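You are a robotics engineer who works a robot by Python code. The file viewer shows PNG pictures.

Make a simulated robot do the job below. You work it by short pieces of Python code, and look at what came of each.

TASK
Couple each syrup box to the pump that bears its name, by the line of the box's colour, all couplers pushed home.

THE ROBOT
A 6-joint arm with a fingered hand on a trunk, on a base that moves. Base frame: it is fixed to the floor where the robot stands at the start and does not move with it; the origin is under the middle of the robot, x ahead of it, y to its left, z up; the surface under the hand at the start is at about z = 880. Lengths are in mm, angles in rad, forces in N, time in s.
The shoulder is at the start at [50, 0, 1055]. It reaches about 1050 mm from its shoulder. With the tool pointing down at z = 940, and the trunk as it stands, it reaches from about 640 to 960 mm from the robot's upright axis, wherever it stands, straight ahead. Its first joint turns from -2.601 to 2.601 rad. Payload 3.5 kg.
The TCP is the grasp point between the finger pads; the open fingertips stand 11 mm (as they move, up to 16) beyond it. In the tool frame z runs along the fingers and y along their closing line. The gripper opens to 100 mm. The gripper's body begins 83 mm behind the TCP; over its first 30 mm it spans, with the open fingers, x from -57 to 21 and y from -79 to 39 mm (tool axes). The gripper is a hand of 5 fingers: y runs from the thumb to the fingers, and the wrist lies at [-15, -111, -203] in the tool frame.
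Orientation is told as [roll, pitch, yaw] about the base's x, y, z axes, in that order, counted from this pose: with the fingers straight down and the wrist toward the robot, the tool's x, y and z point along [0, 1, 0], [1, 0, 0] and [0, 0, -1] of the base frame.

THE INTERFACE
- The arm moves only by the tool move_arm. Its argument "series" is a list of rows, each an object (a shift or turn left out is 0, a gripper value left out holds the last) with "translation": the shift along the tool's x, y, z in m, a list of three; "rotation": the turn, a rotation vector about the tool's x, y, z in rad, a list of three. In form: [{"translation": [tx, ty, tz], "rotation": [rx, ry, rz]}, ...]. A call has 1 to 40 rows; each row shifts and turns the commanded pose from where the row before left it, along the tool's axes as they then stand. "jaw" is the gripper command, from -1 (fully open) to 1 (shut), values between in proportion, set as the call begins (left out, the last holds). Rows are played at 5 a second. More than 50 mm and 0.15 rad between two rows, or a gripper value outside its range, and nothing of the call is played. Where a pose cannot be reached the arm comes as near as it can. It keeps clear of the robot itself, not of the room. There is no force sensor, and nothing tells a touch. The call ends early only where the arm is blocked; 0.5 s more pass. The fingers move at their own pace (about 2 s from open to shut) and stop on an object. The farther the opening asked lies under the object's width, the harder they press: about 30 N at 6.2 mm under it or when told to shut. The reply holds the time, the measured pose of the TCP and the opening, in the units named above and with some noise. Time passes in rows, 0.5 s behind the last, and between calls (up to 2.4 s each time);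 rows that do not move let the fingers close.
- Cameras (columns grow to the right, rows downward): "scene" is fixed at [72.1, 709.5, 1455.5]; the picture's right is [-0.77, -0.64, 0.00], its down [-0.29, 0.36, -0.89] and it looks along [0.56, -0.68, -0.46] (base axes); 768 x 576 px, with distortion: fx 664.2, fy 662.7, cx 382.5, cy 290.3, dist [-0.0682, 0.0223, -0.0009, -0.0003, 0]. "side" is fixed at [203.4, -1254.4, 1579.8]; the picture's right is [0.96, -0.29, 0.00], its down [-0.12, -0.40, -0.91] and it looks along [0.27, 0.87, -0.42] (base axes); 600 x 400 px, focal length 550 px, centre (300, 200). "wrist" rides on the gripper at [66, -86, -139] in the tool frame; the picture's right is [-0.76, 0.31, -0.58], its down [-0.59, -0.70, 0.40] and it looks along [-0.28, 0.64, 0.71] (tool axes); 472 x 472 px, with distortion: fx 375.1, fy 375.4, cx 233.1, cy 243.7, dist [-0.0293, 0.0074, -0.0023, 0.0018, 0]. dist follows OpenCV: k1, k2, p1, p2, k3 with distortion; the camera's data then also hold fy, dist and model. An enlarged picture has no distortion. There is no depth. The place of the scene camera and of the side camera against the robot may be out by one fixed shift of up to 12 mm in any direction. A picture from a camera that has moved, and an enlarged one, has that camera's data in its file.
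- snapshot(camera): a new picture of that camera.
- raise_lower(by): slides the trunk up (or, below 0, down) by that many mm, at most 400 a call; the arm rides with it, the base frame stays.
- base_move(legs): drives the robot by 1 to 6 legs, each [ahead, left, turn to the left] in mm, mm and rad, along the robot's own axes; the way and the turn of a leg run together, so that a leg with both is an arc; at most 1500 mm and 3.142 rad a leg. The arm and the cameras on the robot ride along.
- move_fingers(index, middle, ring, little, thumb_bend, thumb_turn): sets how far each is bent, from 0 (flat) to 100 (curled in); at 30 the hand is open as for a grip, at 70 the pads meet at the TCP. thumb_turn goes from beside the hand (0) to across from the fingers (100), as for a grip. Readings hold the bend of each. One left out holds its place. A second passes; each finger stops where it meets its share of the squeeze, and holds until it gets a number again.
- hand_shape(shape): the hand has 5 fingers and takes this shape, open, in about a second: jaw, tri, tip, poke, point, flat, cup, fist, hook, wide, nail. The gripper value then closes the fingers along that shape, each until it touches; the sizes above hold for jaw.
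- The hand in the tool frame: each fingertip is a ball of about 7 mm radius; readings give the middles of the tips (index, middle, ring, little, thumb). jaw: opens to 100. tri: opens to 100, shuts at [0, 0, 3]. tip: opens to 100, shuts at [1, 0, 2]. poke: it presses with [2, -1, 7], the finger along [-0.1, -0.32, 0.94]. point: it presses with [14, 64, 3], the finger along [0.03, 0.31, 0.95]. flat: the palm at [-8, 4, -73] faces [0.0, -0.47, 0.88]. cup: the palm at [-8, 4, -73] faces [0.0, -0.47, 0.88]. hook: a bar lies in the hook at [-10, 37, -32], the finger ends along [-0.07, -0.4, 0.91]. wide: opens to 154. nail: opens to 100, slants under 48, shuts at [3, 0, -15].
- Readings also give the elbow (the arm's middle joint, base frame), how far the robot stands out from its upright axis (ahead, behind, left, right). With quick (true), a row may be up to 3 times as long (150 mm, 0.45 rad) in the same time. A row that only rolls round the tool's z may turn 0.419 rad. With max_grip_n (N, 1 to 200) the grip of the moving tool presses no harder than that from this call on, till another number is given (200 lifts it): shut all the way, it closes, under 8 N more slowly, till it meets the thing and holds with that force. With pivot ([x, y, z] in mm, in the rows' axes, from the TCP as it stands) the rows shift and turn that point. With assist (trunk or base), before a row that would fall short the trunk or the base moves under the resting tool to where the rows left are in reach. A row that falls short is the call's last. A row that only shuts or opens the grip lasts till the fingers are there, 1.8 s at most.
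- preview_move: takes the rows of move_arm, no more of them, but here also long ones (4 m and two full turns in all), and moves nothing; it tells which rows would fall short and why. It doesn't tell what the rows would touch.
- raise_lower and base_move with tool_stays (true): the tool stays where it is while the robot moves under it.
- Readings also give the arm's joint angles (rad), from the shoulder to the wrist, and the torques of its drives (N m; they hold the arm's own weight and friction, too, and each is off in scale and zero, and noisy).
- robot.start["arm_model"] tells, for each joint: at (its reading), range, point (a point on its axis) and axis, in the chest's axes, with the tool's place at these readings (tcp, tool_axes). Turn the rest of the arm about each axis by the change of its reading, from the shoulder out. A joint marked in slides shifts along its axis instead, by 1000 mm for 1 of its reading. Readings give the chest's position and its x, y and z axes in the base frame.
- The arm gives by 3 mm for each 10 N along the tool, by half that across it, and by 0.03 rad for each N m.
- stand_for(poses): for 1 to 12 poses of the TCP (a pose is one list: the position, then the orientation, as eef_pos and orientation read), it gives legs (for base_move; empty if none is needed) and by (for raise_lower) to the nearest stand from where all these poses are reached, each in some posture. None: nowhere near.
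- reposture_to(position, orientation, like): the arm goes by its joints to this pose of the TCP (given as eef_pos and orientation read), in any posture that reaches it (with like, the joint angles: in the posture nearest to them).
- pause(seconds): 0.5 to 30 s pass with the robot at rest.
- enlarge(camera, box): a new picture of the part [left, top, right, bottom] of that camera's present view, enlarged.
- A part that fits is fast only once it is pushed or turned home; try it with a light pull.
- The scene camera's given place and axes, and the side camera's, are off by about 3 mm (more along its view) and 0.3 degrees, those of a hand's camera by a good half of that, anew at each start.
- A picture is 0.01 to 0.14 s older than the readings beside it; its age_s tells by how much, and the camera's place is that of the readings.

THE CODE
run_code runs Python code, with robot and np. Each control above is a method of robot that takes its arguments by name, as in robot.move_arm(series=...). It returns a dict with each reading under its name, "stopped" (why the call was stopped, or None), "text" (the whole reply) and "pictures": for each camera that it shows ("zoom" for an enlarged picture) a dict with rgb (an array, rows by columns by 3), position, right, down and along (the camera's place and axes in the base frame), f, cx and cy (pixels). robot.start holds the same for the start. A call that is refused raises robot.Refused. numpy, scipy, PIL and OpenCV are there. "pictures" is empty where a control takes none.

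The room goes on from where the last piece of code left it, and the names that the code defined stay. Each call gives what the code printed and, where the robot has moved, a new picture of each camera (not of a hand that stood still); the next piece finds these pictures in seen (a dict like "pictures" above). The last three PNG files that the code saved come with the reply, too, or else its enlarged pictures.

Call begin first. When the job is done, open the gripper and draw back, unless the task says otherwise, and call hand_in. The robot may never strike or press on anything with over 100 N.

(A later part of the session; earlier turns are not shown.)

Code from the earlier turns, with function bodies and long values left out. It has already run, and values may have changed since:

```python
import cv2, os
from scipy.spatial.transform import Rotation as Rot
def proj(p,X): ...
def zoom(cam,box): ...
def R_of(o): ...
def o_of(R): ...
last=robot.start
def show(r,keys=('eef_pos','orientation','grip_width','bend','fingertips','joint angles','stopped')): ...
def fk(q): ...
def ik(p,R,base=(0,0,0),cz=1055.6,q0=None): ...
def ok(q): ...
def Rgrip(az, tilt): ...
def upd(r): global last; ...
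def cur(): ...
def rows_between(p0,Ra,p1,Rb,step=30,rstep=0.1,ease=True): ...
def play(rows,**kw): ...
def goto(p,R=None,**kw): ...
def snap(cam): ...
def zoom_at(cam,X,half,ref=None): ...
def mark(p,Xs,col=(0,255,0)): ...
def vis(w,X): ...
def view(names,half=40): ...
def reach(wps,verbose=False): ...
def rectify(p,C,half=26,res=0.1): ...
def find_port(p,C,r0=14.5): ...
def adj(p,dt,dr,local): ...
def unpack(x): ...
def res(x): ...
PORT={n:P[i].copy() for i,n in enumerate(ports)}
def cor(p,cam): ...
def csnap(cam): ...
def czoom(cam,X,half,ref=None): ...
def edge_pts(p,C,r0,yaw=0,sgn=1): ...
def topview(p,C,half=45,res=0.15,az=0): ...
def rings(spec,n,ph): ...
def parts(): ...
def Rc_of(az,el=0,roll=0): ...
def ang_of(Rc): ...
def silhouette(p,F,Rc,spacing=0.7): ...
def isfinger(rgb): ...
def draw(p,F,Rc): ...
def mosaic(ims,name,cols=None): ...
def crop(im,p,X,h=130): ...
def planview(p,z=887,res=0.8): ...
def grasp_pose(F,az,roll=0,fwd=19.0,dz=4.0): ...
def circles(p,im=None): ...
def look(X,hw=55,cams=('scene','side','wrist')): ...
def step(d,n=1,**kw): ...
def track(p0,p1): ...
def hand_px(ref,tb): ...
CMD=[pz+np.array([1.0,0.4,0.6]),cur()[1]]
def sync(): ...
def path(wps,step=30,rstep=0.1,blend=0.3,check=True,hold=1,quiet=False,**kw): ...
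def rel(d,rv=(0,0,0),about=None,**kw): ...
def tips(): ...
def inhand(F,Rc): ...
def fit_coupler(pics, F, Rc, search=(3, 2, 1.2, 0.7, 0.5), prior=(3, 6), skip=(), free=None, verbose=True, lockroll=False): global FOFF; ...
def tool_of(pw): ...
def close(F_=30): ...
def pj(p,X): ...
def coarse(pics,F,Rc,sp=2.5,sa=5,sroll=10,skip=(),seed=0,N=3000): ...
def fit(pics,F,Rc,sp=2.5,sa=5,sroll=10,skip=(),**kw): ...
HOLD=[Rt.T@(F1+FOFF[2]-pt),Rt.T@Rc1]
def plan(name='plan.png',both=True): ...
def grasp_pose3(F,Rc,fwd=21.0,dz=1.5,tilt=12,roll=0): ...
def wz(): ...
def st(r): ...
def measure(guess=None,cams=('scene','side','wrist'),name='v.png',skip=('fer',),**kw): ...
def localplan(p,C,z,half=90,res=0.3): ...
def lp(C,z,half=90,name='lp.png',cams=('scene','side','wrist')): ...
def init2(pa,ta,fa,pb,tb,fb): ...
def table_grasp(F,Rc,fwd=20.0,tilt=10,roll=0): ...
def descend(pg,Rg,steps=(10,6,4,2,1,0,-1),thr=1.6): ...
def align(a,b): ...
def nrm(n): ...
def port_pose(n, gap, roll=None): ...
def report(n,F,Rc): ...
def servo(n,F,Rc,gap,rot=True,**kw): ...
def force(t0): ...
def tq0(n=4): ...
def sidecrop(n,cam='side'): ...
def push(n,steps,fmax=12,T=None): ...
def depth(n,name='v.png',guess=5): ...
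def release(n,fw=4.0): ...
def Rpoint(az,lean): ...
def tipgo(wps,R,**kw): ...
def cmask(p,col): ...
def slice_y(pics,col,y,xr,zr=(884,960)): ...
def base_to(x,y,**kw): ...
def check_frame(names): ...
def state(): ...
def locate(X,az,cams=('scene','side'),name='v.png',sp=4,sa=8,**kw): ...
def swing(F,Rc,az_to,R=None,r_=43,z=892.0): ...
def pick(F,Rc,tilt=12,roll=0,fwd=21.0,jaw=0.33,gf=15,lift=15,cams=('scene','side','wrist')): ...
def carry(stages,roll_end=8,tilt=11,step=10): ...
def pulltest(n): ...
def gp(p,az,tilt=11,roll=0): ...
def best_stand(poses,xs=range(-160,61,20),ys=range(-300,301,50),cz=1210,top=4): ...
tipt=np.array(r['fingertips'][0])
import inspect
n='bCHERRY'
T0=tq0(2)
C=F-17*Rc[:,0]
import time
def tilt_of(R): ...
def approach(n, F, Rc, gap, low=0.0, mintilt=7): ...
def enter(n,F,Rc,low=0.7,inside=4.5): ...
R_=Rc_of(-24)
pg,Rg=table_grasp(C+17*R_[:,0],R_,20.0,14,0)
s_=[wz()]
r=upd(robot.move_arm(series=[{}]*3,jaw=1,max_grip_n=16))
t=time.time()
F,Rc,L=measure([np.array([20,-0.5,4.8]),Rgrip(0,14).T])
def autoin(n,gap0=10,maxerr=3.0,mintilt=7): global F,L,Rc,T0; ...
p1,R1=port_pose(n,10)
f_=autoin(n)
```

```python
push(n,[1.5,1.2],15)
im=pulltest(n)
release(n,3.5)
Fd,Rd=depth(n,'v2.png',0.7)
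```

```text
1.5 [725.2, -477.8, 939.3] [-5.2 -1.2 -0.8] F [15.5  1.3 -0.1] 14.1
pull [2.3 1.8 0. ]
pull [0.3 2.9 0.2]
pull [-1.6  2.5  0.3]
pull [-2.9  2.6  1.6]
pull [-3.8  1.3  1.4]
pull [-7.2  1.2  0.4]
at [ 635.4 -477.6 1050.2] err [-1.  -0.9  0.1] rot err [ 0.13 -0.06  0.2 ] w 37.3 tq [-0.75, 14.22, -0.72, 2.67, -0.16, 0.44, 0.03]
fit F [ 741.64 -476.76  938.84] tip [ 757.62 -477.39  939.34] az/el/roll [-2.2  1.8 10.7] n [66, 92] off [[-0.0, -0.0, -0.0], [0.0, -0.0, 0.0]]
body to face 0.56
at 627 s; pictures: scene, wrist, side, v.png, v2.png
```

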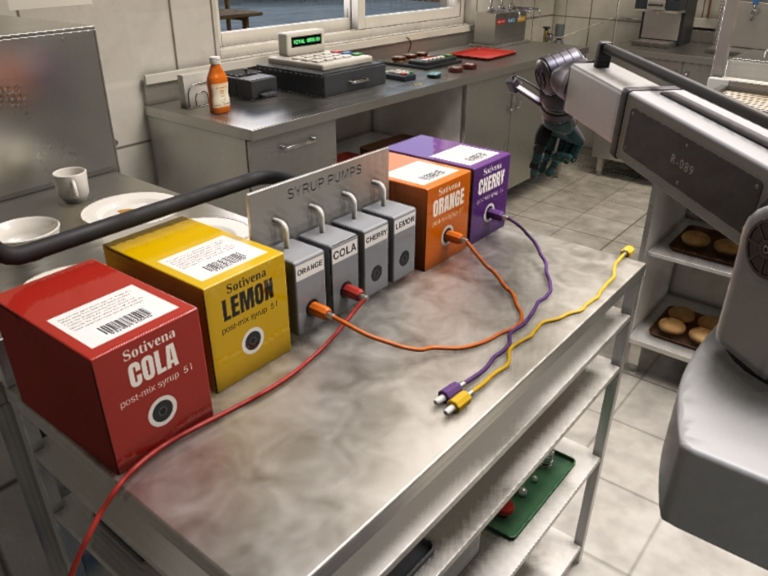

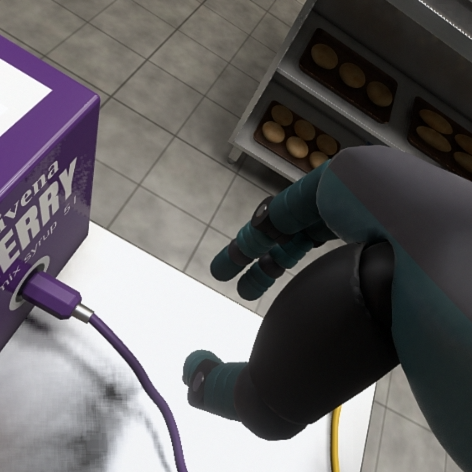

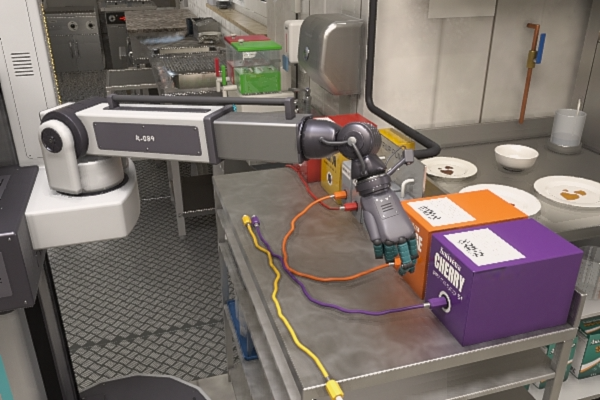

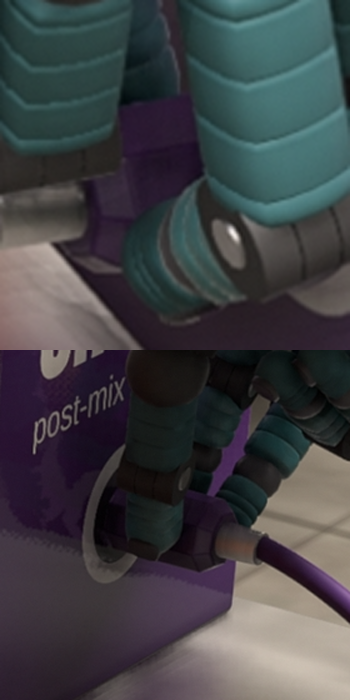

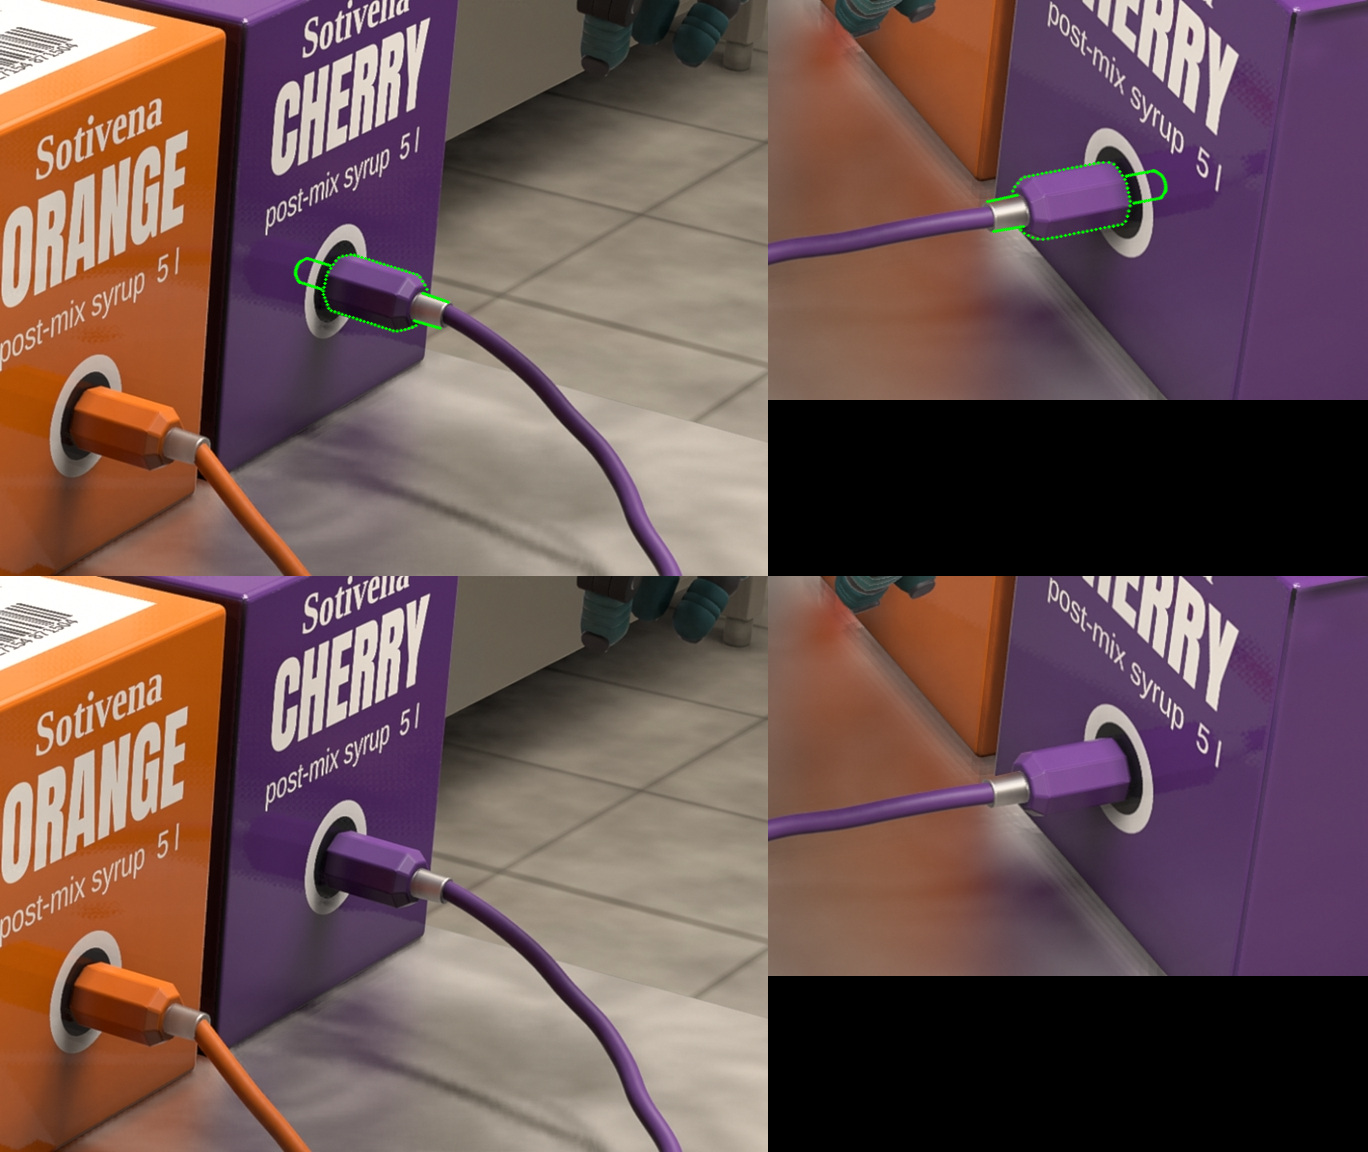

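```python
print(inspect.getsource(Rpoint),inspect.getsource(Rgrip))
Fp,Rp_=locate([484,48],88)
Fy,Ry_=locate([461,55],88,name='v2.png')
C=np.array([480,20,890.])
mosaic([localplan(czoom('scene',C,110),C,888,130,0.35),localplan(czoom('side',C,60),C,888,130,0.35)],'v3.png',2)
print(last['stands out'])
```

```text
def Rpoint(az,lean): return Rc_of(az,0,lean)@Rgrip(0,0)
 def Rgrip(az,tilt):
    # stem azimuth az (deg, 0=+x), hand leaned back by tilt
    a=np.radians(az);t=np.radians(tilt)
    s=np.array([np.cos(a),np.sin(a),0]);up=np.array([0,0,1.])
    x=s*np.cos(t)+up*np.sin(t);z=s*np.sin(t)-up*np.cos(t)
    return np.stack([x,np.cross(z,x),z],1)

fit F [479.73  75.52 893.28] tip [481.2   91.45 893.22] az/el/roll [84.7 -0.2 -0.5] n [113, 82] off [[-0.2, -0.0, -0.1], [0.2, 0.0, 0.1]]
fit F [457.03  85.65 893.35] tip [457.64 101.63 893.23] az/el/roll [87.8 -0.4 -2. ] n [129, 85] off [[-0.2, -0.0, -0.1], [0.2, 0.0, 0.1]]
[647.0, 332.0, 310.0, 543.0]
at 627 s; pictures: v.png, v2.png, v3.png
```

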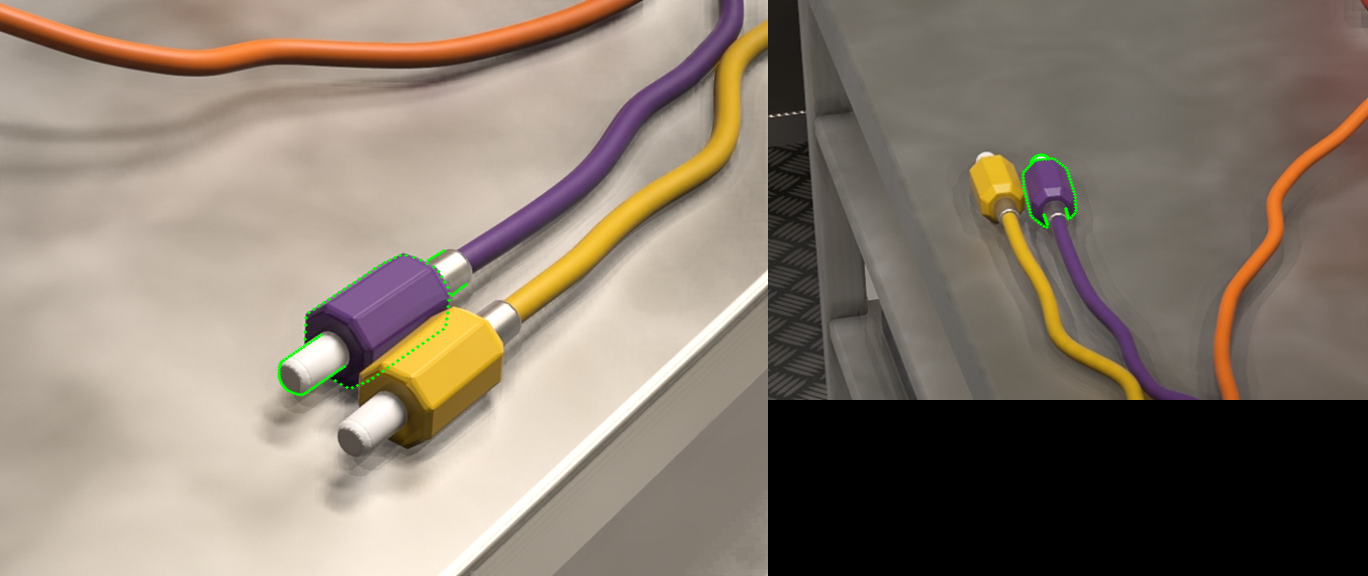

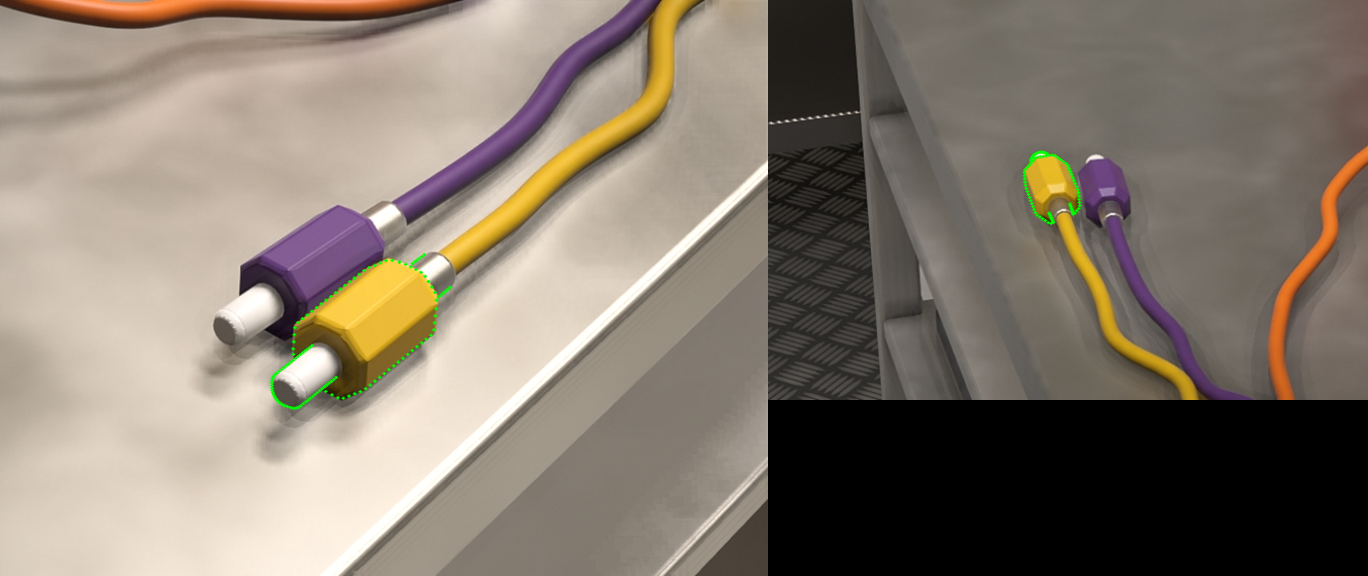

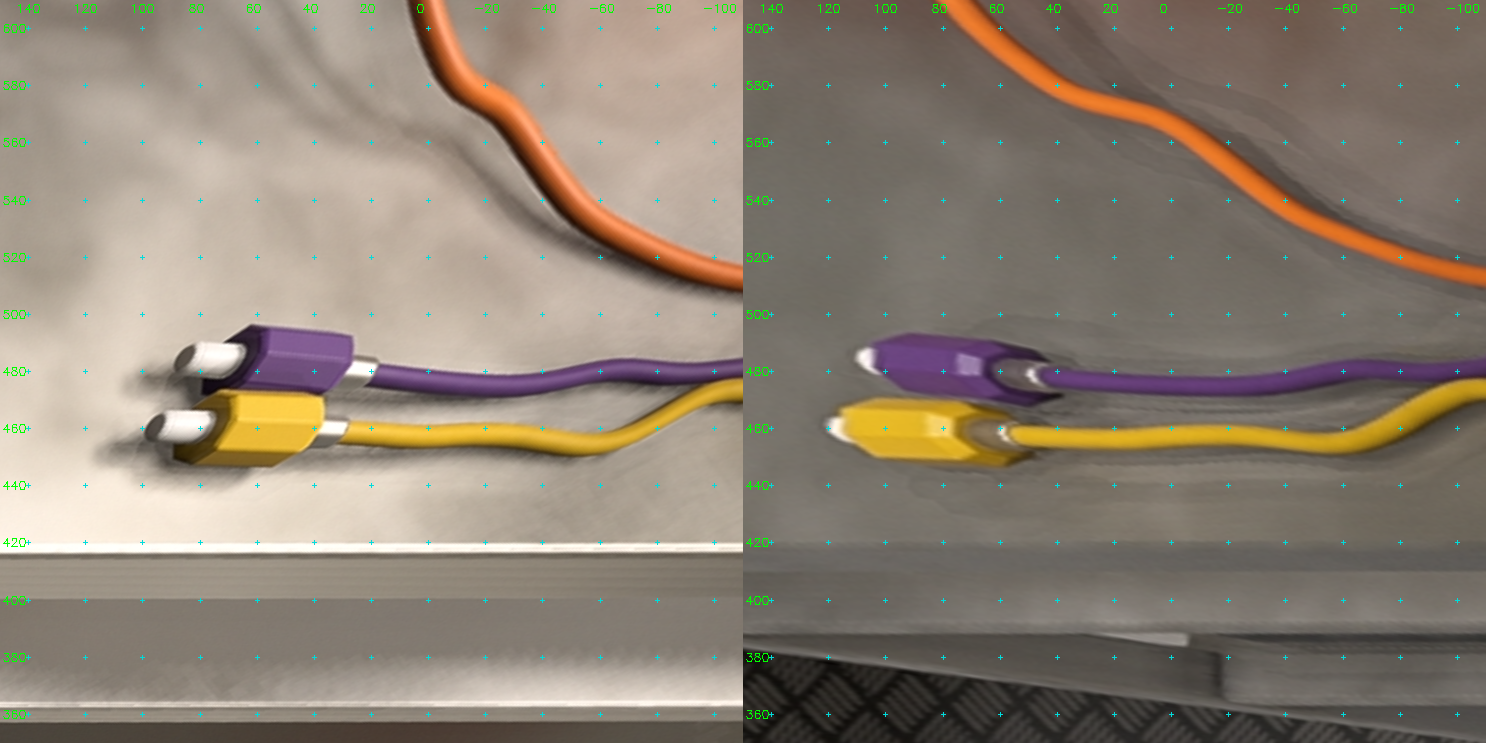

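```python
print(tipt)
Rp=Rpoint(90,10)
for az in (90,45,0):
  for lean in (10,):
    R_=Rpoint(az,lean)
    poses=[(np.array(w,float)-R_@tipt,R_) for w in ([467,-52,940],[467,-52,891],[490,20,891],[540,70,891],[540,70,960])]
    print(az,lean,best_stand(poses,xs=range(-260,61,20),top=3))
print(best_stand([gp([520,50,895],70),gp([520,50,940],70),gp([600,-20,980],20),gp([690,-96,940],0,11,8),gp([726,-96,940],0,11,8)],xs=range(-260,61,20)))
print(best_stand([gp([457,65,895],88),gp([457,65,930],88),gp([560,160,940],40),gp([690,188,940],0,11,8),gp([726,188,940],0,11,8)],xs=range(-260,61,20)))
```

```text
[14.1 64.5 -5.7]
90 10 [(np.float64(0.6), -240, 300, 0.61), (np.float64(0.58), -260, 250, 0.59), (np.float64(0.56), -260, 300, 0.56)]
45 10 [(np.float64(0.57), -260, 300, 0.58), (np.float64(0.5), -240, 300, 0.5), (np.float64(0.49), -260, 250, 0.5)]
0 10 [(np.float64(0.53), -200, 300, 0.54), (np.float64(0.51), -180, 300, 0.52), (np.float64(0.5), -200, 250, 0.5)]
[(np.float64(0.22), -60, -300, 0.21), (np.float64(0.2), -80, -300, 0.21), (np.float64(0.19), -100, -250, 0.2), (np.float64(0.17), -120, -200, 0.18)]
[(np.float64(0.18), -140, 300, 0.18), (np.float64(0.12), -120, 300, 0.13), (np.float64(0.1), -160, 300, 0.1), (np.float64(0.1), -160, 250, 0.11)]
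at 627 s; pictures: none, as the robot has not moved
```

```python
poses=[(np.array(w,float)-Rp@tipt,Rp) for w in ([467,-52,960],[467,-52,891],[490,20,891],[540,70,891],[540,70,960])]
for b in [(-150,0),(-180,0),(-200,0),(-220,0)]:
    print(b,[round(ok(ik(p,R,(b[0],b[1],0),1210)),2) for p,R in poses])
goto([620,-330,1080],Rc_of(0)@Rgrip(0,5),step=30)
base_to(-190,0)
r=upd(robot.hand_shape(shape='point'));tipt=np.array(r['fingertips'][0]);print(tipt);sync()
w=np.array([467.5,-52,960.])
path([(np.array([500,-120,1020.]),Rpoint(45,5)),(w-Rp@tipt,Rp)],step=30,rstep=0.12)
tipgo([[467.5,-52,905]],Rp,step=12)
tp=cur()[0]+cur()[1]@np.array(last['fingertips'][0]);print(tp)
mosaic([czoom('scene',tp,48),czoom('side',tp,33)],'v.png',2)
```

```text
(-150, 0) [-0.17, -0.13, -0.08, 0.13, 0.09]
(-180, 0) [-0.05, -0.02, 0.04, 0.24, 0.21]
(-200, 0) [0.03, 0.06, 0.12, 0.32, 0.29]
(-220, 0) [0.1, 0.14, 0.2, 0.4, 0.37]
at [ 621.7 -328.6 1079.5] err [ 1.7  1.4 -0.5] rot err [-0.11 -0.21 -0.18] w 37.3 tq [0.22, 12.08, -1.12, 4.18, -0.29, 0.28, -0.04]
[-195.6, -1.1, -0.009] [-195.9, 1.7, 1210.5] [384.7, -335.0, 1079.5]
[14.2 64.3 -3.9]
[ 0.33  1.68  0.    0.06 -0.52 -1.32  1.1 ] 0.26
[ 0.25  1.66  0.    0.07 -0.48 -1.27  0.99] 0.27
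[ 0.18  1.63  0.    0.08 -0.43 -1.22  0.87] 0.31
[ 0.11  1.61  0.    0.09 -0.37 -1.18  0.74] 0.37
[ 0.12  1.58  0.    0.06 -0.23 -1.1   0.44] 0.22
[ 0.14  1.55  0.    0.03 -0.07 -1.06  0.13] 0.1
[ 0.16  1.52  0.    0.    0.09 -1.06 -0.19] 0.01
Traceback (most recent call last):
  File "code105", line 8, in <module>
    path([(np.array([500,-120,1020.]),Rpoint(45,5)),(w-Rp@tipt,Rp)],step=30,rstep=0.12)
    ~~~~^^^^^^^^^^^^^^^^^^^^^^^^^^^^^^^^^^^^^^^^^^^^^^^^^^^^^^^^^^^^^^^^^^^^^^^^^^^^^^^
  File "code19", line 8, in path
    if m<0.012: reach(wps,True);raise RuntimeError(f'out of reach {m}')
                                ^^^^^^^^^^^^^^^^^^^^^^^^^^^^^^^^^^^^^^^
RuntimeError: out of reach 0.01
at 632 s; pictures: scene, wrist, side
```

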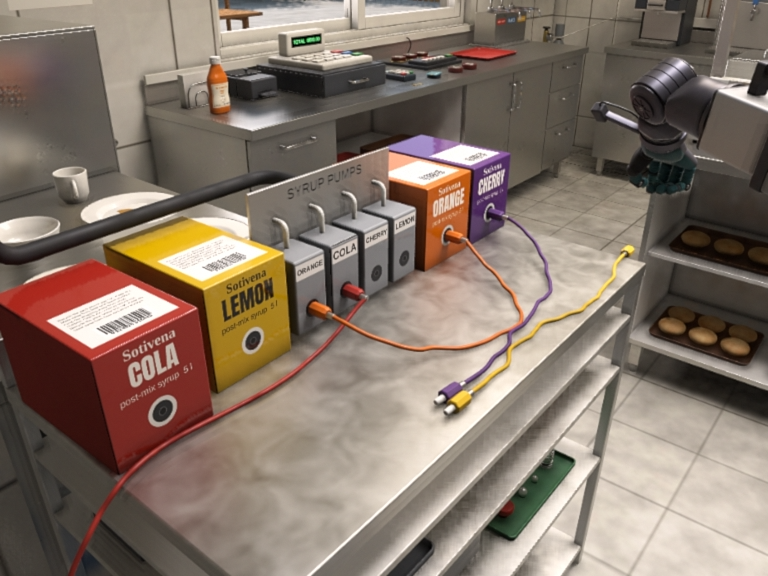

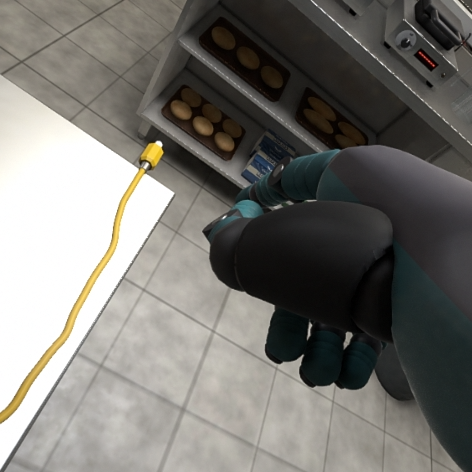

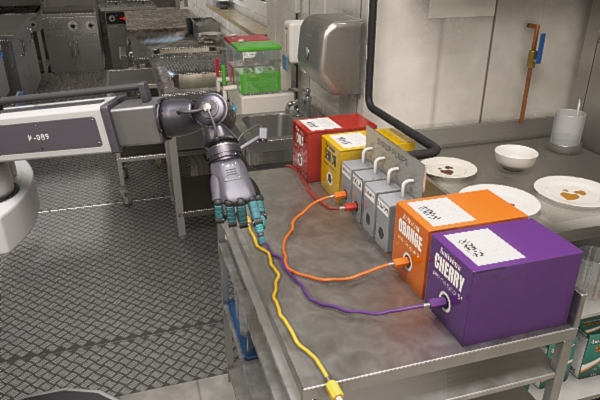

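```python
for az in (90,70,50,30,0):
    R_=Rpoint(az,10)
    poses=[(np.array(w,float)-R_@tipt,R_) for w in ([467,-52,930],[467,-52,891],[490,20,891],[540,70,891],[540,70,960])]
    print(az,[round(ok(ik(p,R,(-195.6,-1,0),1210)),2) for p,R in poses],(R_@np.array([0.03,0.31,0.95])).round(2))
print(np.array(last['fingertips'])@Rpoint(50,10).T-Rpoint(50,10)@tipt)
```

```text
90 [0.02, 0.04, 0.1, 0.31, 0.28] [ 0.14  0.03 -0.99]
70 [-0.01, 0.01, 0.1, 0.32, 0.29] [ 0.14 -0.02 -0.99]
50 [0.04, 0.07, 0.18, 0.42, 0.39] [ 0.13 -0.07 -0.99]
30 [0.17, 0.2, 0.33, 0.57, 0.55] [ 0.1  -0.11 -0.99]
0 [0.45, 0.47, 0.46, 0.42, 0.33] [ 0.03 -0.14 -0.99]
[[ -0.     -0.      0.   ]
 [-72.133  29.066  46.547]
 [-82.757  19.705  51.795]
 [-87.724   8.208  55.427]
 [-17.889  20.755  26.296]]
at 632 s; pictures: none, as the robot has not moved
```

```python
Rp=Rpoint(30,10)
w=np.array([467.5,-52,950.])
path([(np.array([480,-120,1020.]),Rpoint(20,5)),(w-Rp@tipt,Rp)],step=30,rstep=0.12)
tipgo([[467.5,-52,902]],Rp,step=12)
def tippos(): return cur()[0]+cur()[1]@np.array(last['fingertips'][0])
tp=tippos();print(tp)
ims=[]
for z in [czoom('scene',tp,48),czoom('side',tp,33)]:
    im=z['rgb'].copy()
    for X,c in ((tp,(255,0,0)),(np.array([467.5,-52,884.]),(0,255,0))):
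        u=np.ravel(proj(z,X[None]));cv2.circle(im,(int(u[0]),int(u[1])),3,c,-1)
    ims.append(im)
mosaic(ims,'v.png',2)
```

```text
at [424.   -1.4 956.6] err [ 0.8  2.3 -0.7] rot err [-0.02 -0.14 -0.29] w 92.9 tq [0.77, 12.05, -0.71, -1.51, -0.31, 0.17, -0.03]
at [422.5  -4.2 909.1] err [-0.7 -0.5 -0.2] rot err [-0.15 -0.15  0.17] w 92.9 tq [-0.34, 11.55, -1.12, -4.55, -0.28, 0.14, -0.03]
[465.713 -50.46  902.719]
at 638 s; pictures: scene, wrist, side, v.png
```

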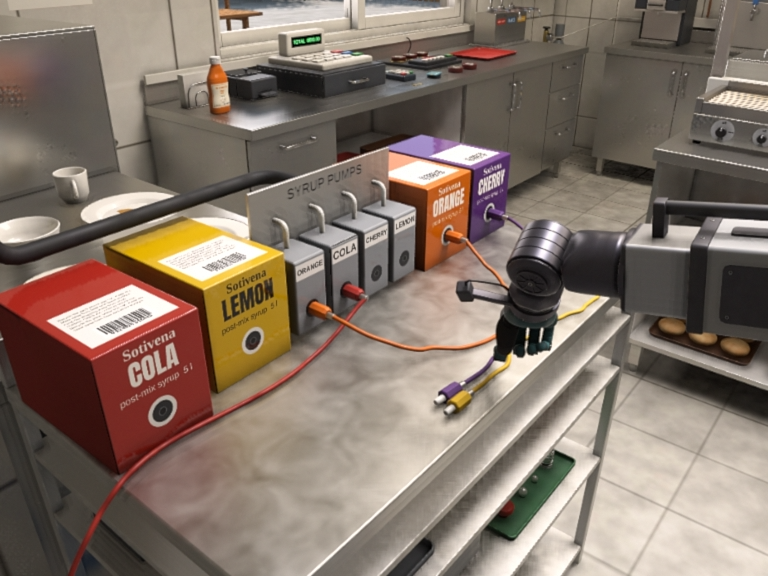

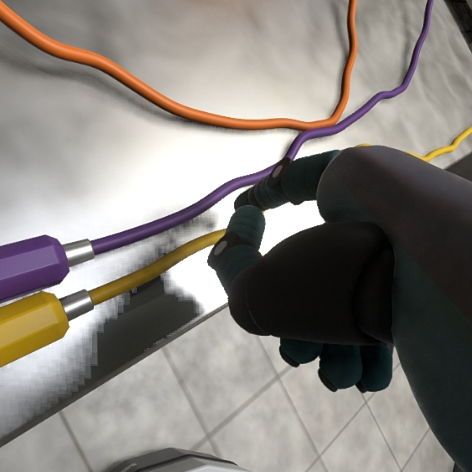

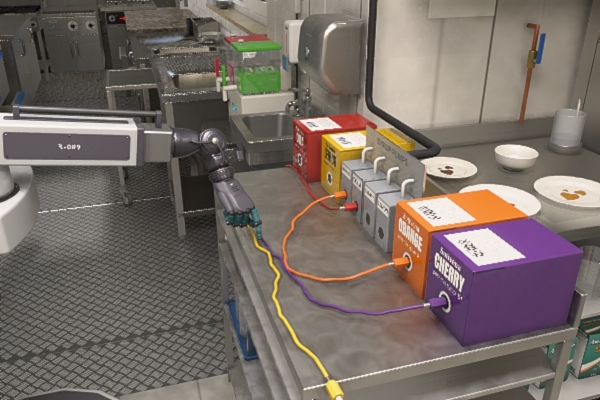

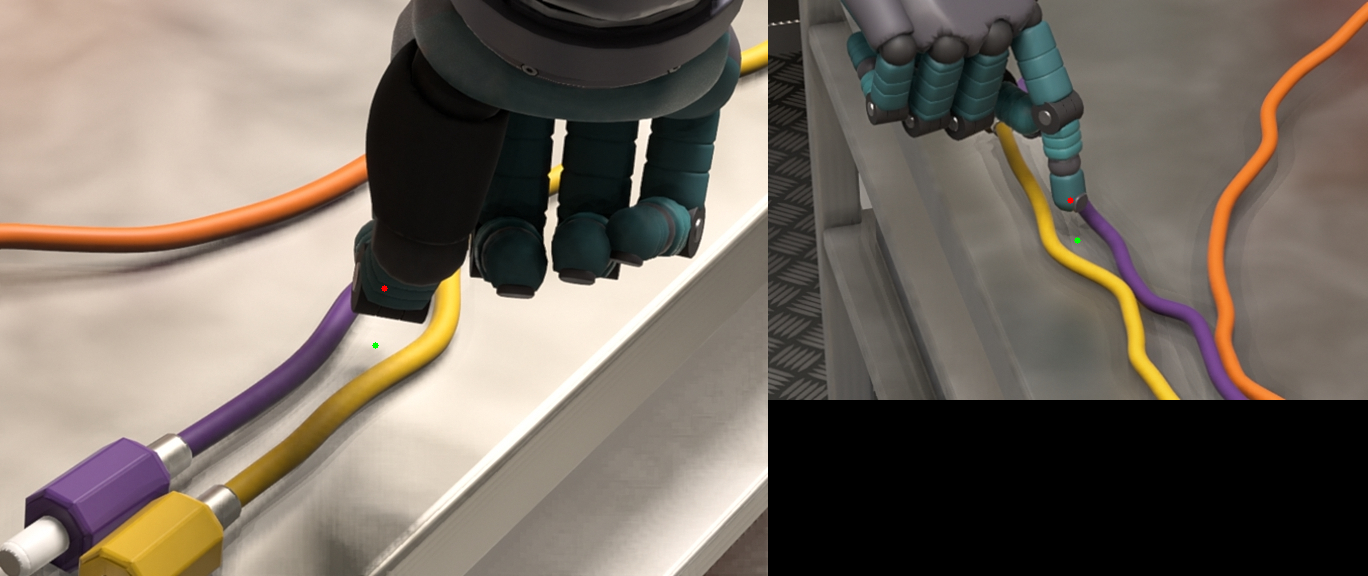

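```python
ims=[]
for z_ in (894,891.5,890.2):
    tipgo([[467.5,-52,z_]],Rp,step=4,quiet=True);print(tippos().round(1),last['joint torques'])
def shot(C=np.array([490,30,890.])): return [czoom('scene',C,70),czoom('side',C,40)]
tipgo([[481,-45,890.3],[484,0,890.3]],Rp,step=5,quiet=True);print(tippos().round(1));ims+=shot()
tipgo([[486,25,890.5]],Rp,step=5,quiet=True);print(tippos().round(1));ims+=shot()
mosaic(ims,'v.png',2)
```

```text
[466.3 -50.2 896. ] [-0.58, 11.23, -1.1, -4.97, -0.3, 0.08, 0.05]
[464.2 -49.5 892.5] [-0.67, 11.41, -1.01, -4.55, -0.39, 0.21, -0.01]
[467.1 -50.1 889.5] [-0.88, 11.36, -0.97, -4.77, -0.37, 0.13, 0.08]
[482.3   1.8 890.3]
[483.5  25.9 890.2]
at 646 s; pictures: scene, wrist, side, v.png
```

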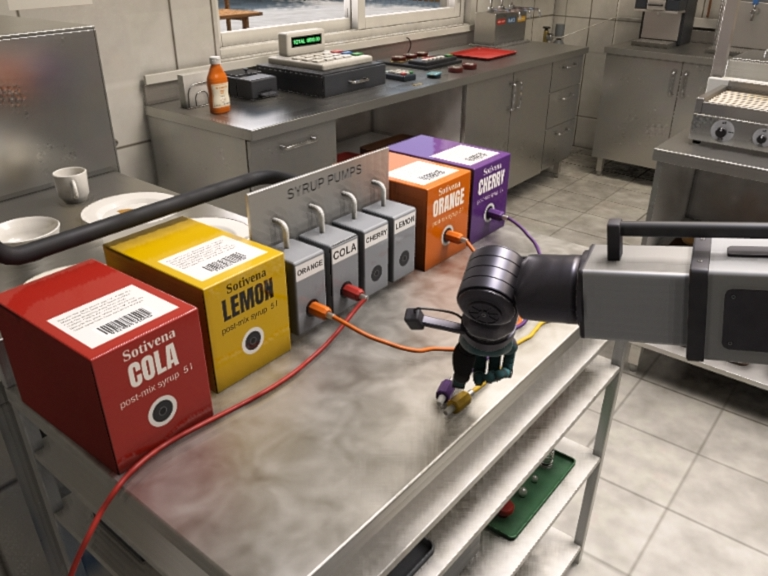

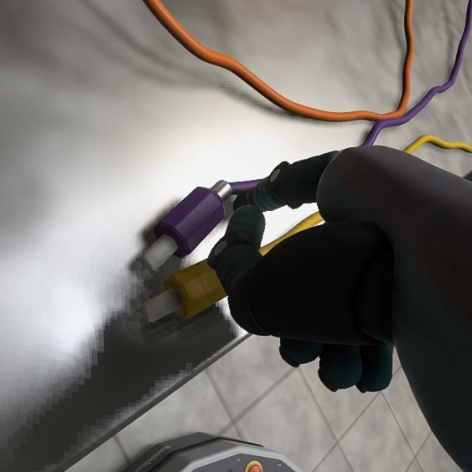

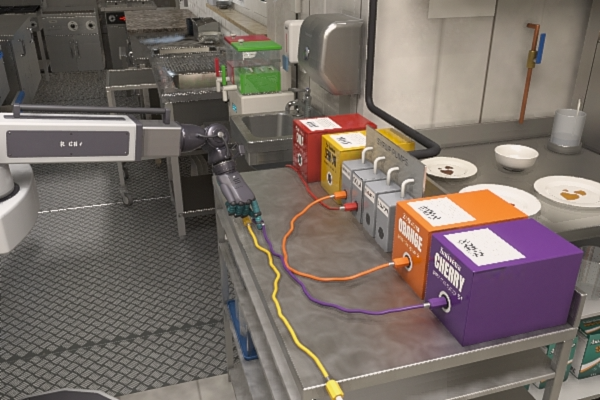

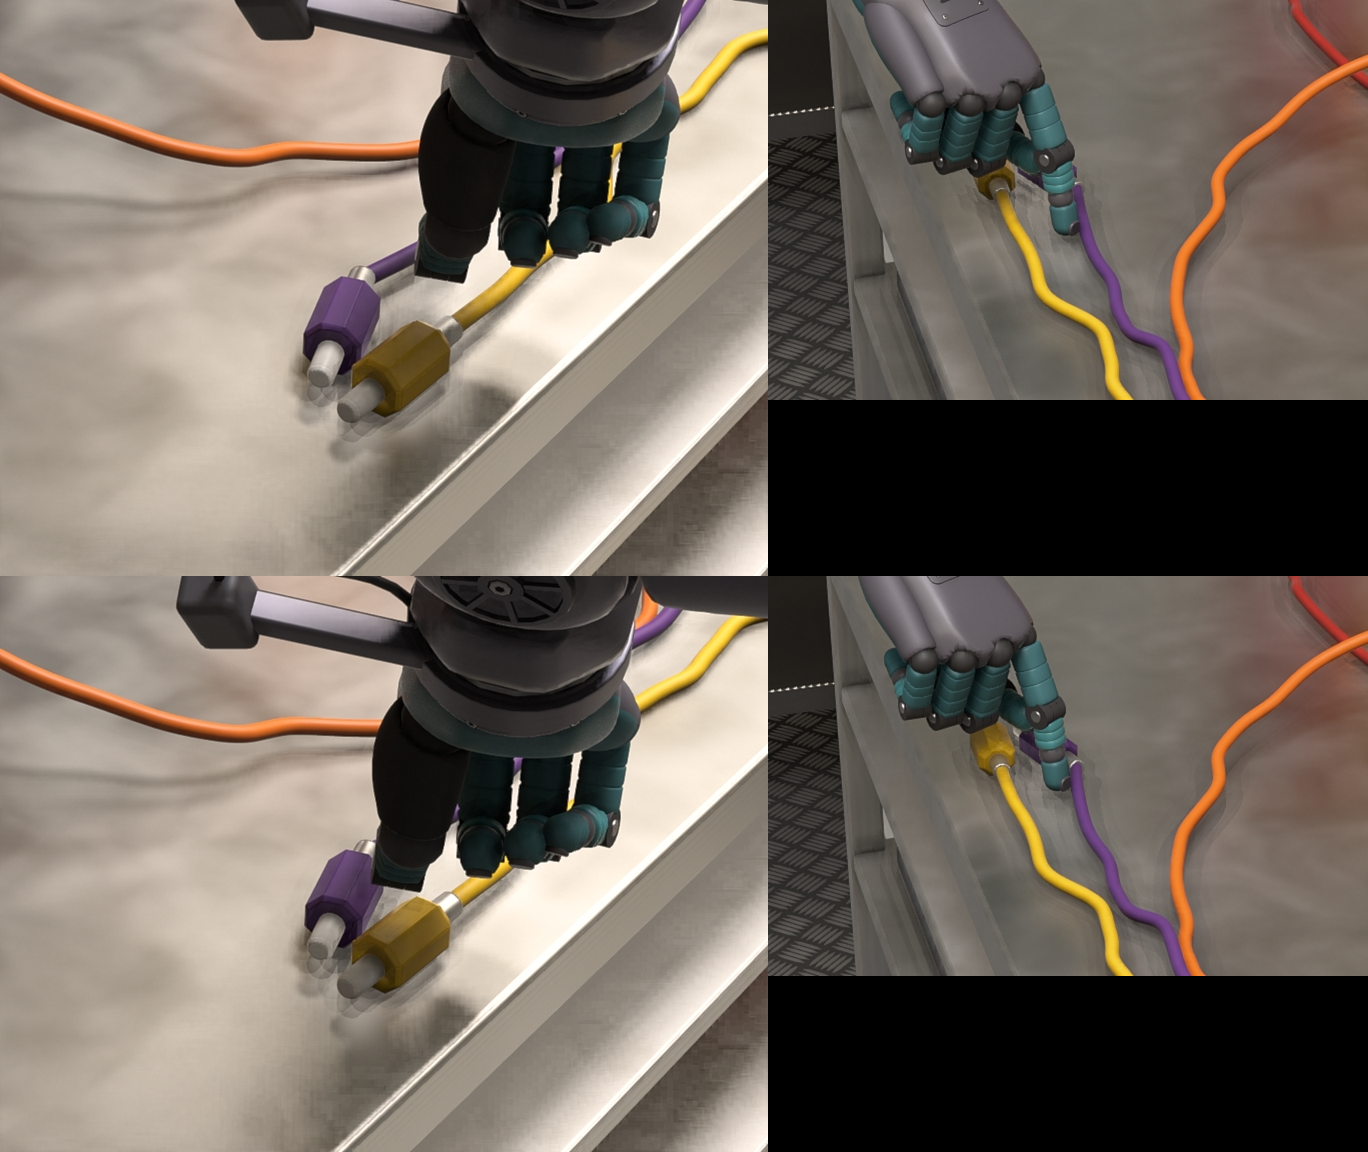

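```python
ims=[]
tipgo([[477,35,891],[477,52,891.5],[479,64,891.5],[488,69,891.5]],Rp,step=4,quiet=True);print(tippos().round(1));ims+=[csnap('wrist')]
tipgo([[500,70,891.5],[510,67,891.5]],Rp,step=4,quiet=True);print(tippos().round(1));ims+=[csnap('wrist')]
mosaic(ims,'v2.png',2)
mosaic(shot(np.array([510,50,890.])),'v.png',2)
```

```text
[484.8  70.2 890.2]
[507.7  69.7 890.5]
at 654 s; pictures: scene, wrist, side, v2.png, v.png
```

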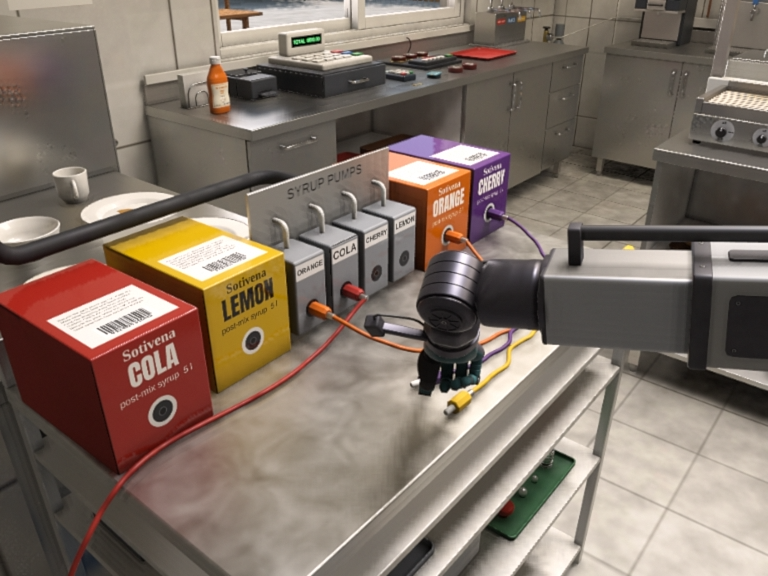

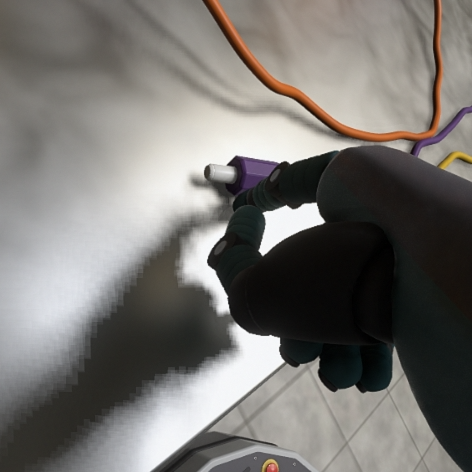

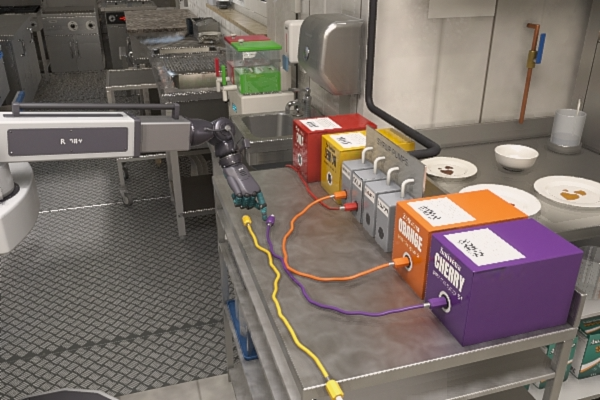

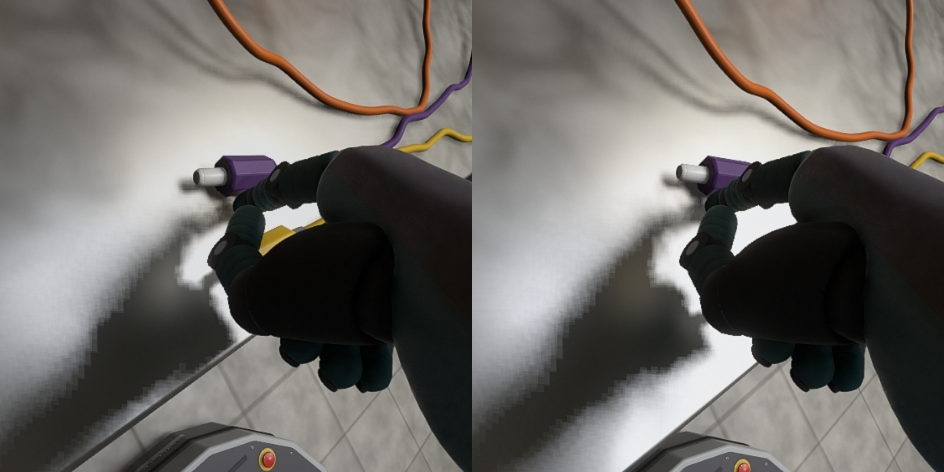

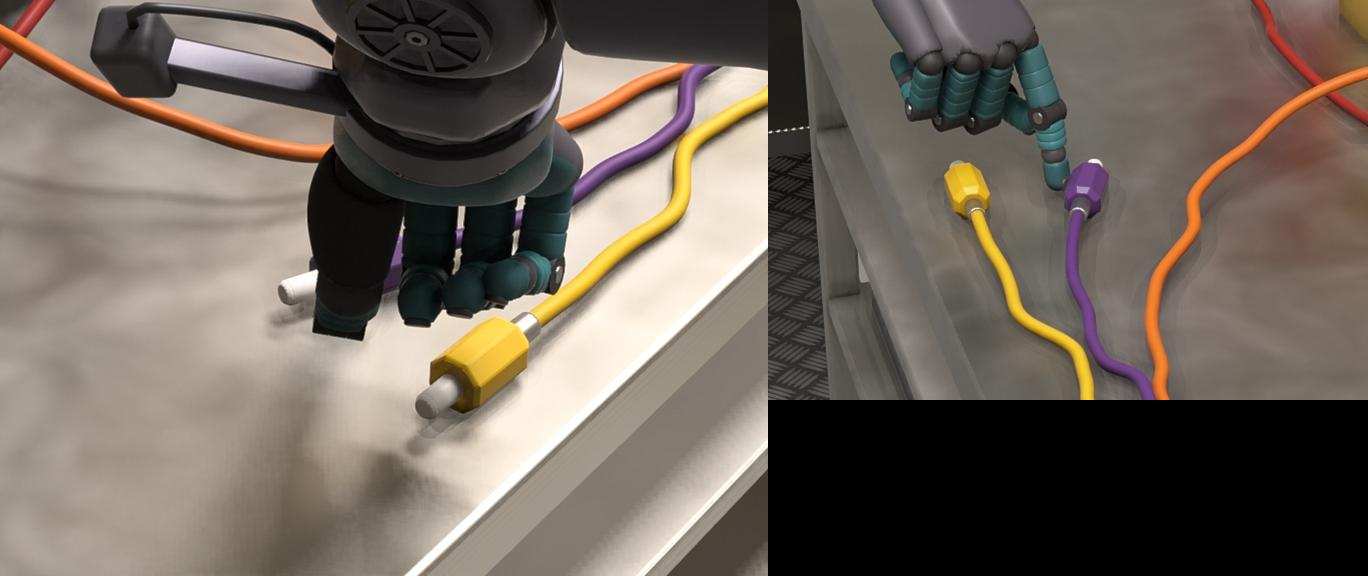

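```python
tipgo([[504,69,892],[500,69,930],[480,20,1010]],Rp,step=15,quiet=True)
r=upd(robot.hand_shape(shape='tri'));sync()
goto([470,-150,1080],Rc_of(20)@Rgrip(0,5),step=30,jaw=0.33)
F,Rc=locate([521,56],63,sp=6,sa=12)
pg,Rg=table_grasp(F,Rc,20,12,0)
n='pCHERRY'
poses=[(pg,Rg),(pg+[0,0,70],Rg),gp([580,-20,985],25),gp([690,-96,940],0,11,8),gp([730,-96,940],0,11,8)]
print(best_stand(poses,xs=range(-200,61,20),top=8))
plan()
```

```text
at [ 469.  -152.9 1079.8] err [-1.  -2.9 -0.2] rot err [-0.07  0.36 -0.13] w 33.9 tq [-1.1, 11.86, -0.97, 3.69, -0.55, 0.47, 0.07]
fit F [522.56  66.68 893.47] tip [527.97  81.73 893.51] az/el/roll [70.2  0.2  0.5] n [138, 81] off [[-0.1, 0.0, -0.0], [0.1, -0.0, 0.0]]
[(np.float64(0.18), -80, -300, 0.19), (np.float64(0.18), -100, -250, 0.18), (np.float64(0.17), -60, -300, 0.17), (np.float64(0.16), -120, -200, 0.15), (np.float64(0.12), -80, -250, 0.11), (np.float64(0.12), -140, -150, 0.12), (np.float64(0.11), -40, -300, 0.1), (np.float64(0.11), -100, -300, 0.12)]
at 660 s; pictures: scene, wrist, side, v.png, plan.png
```

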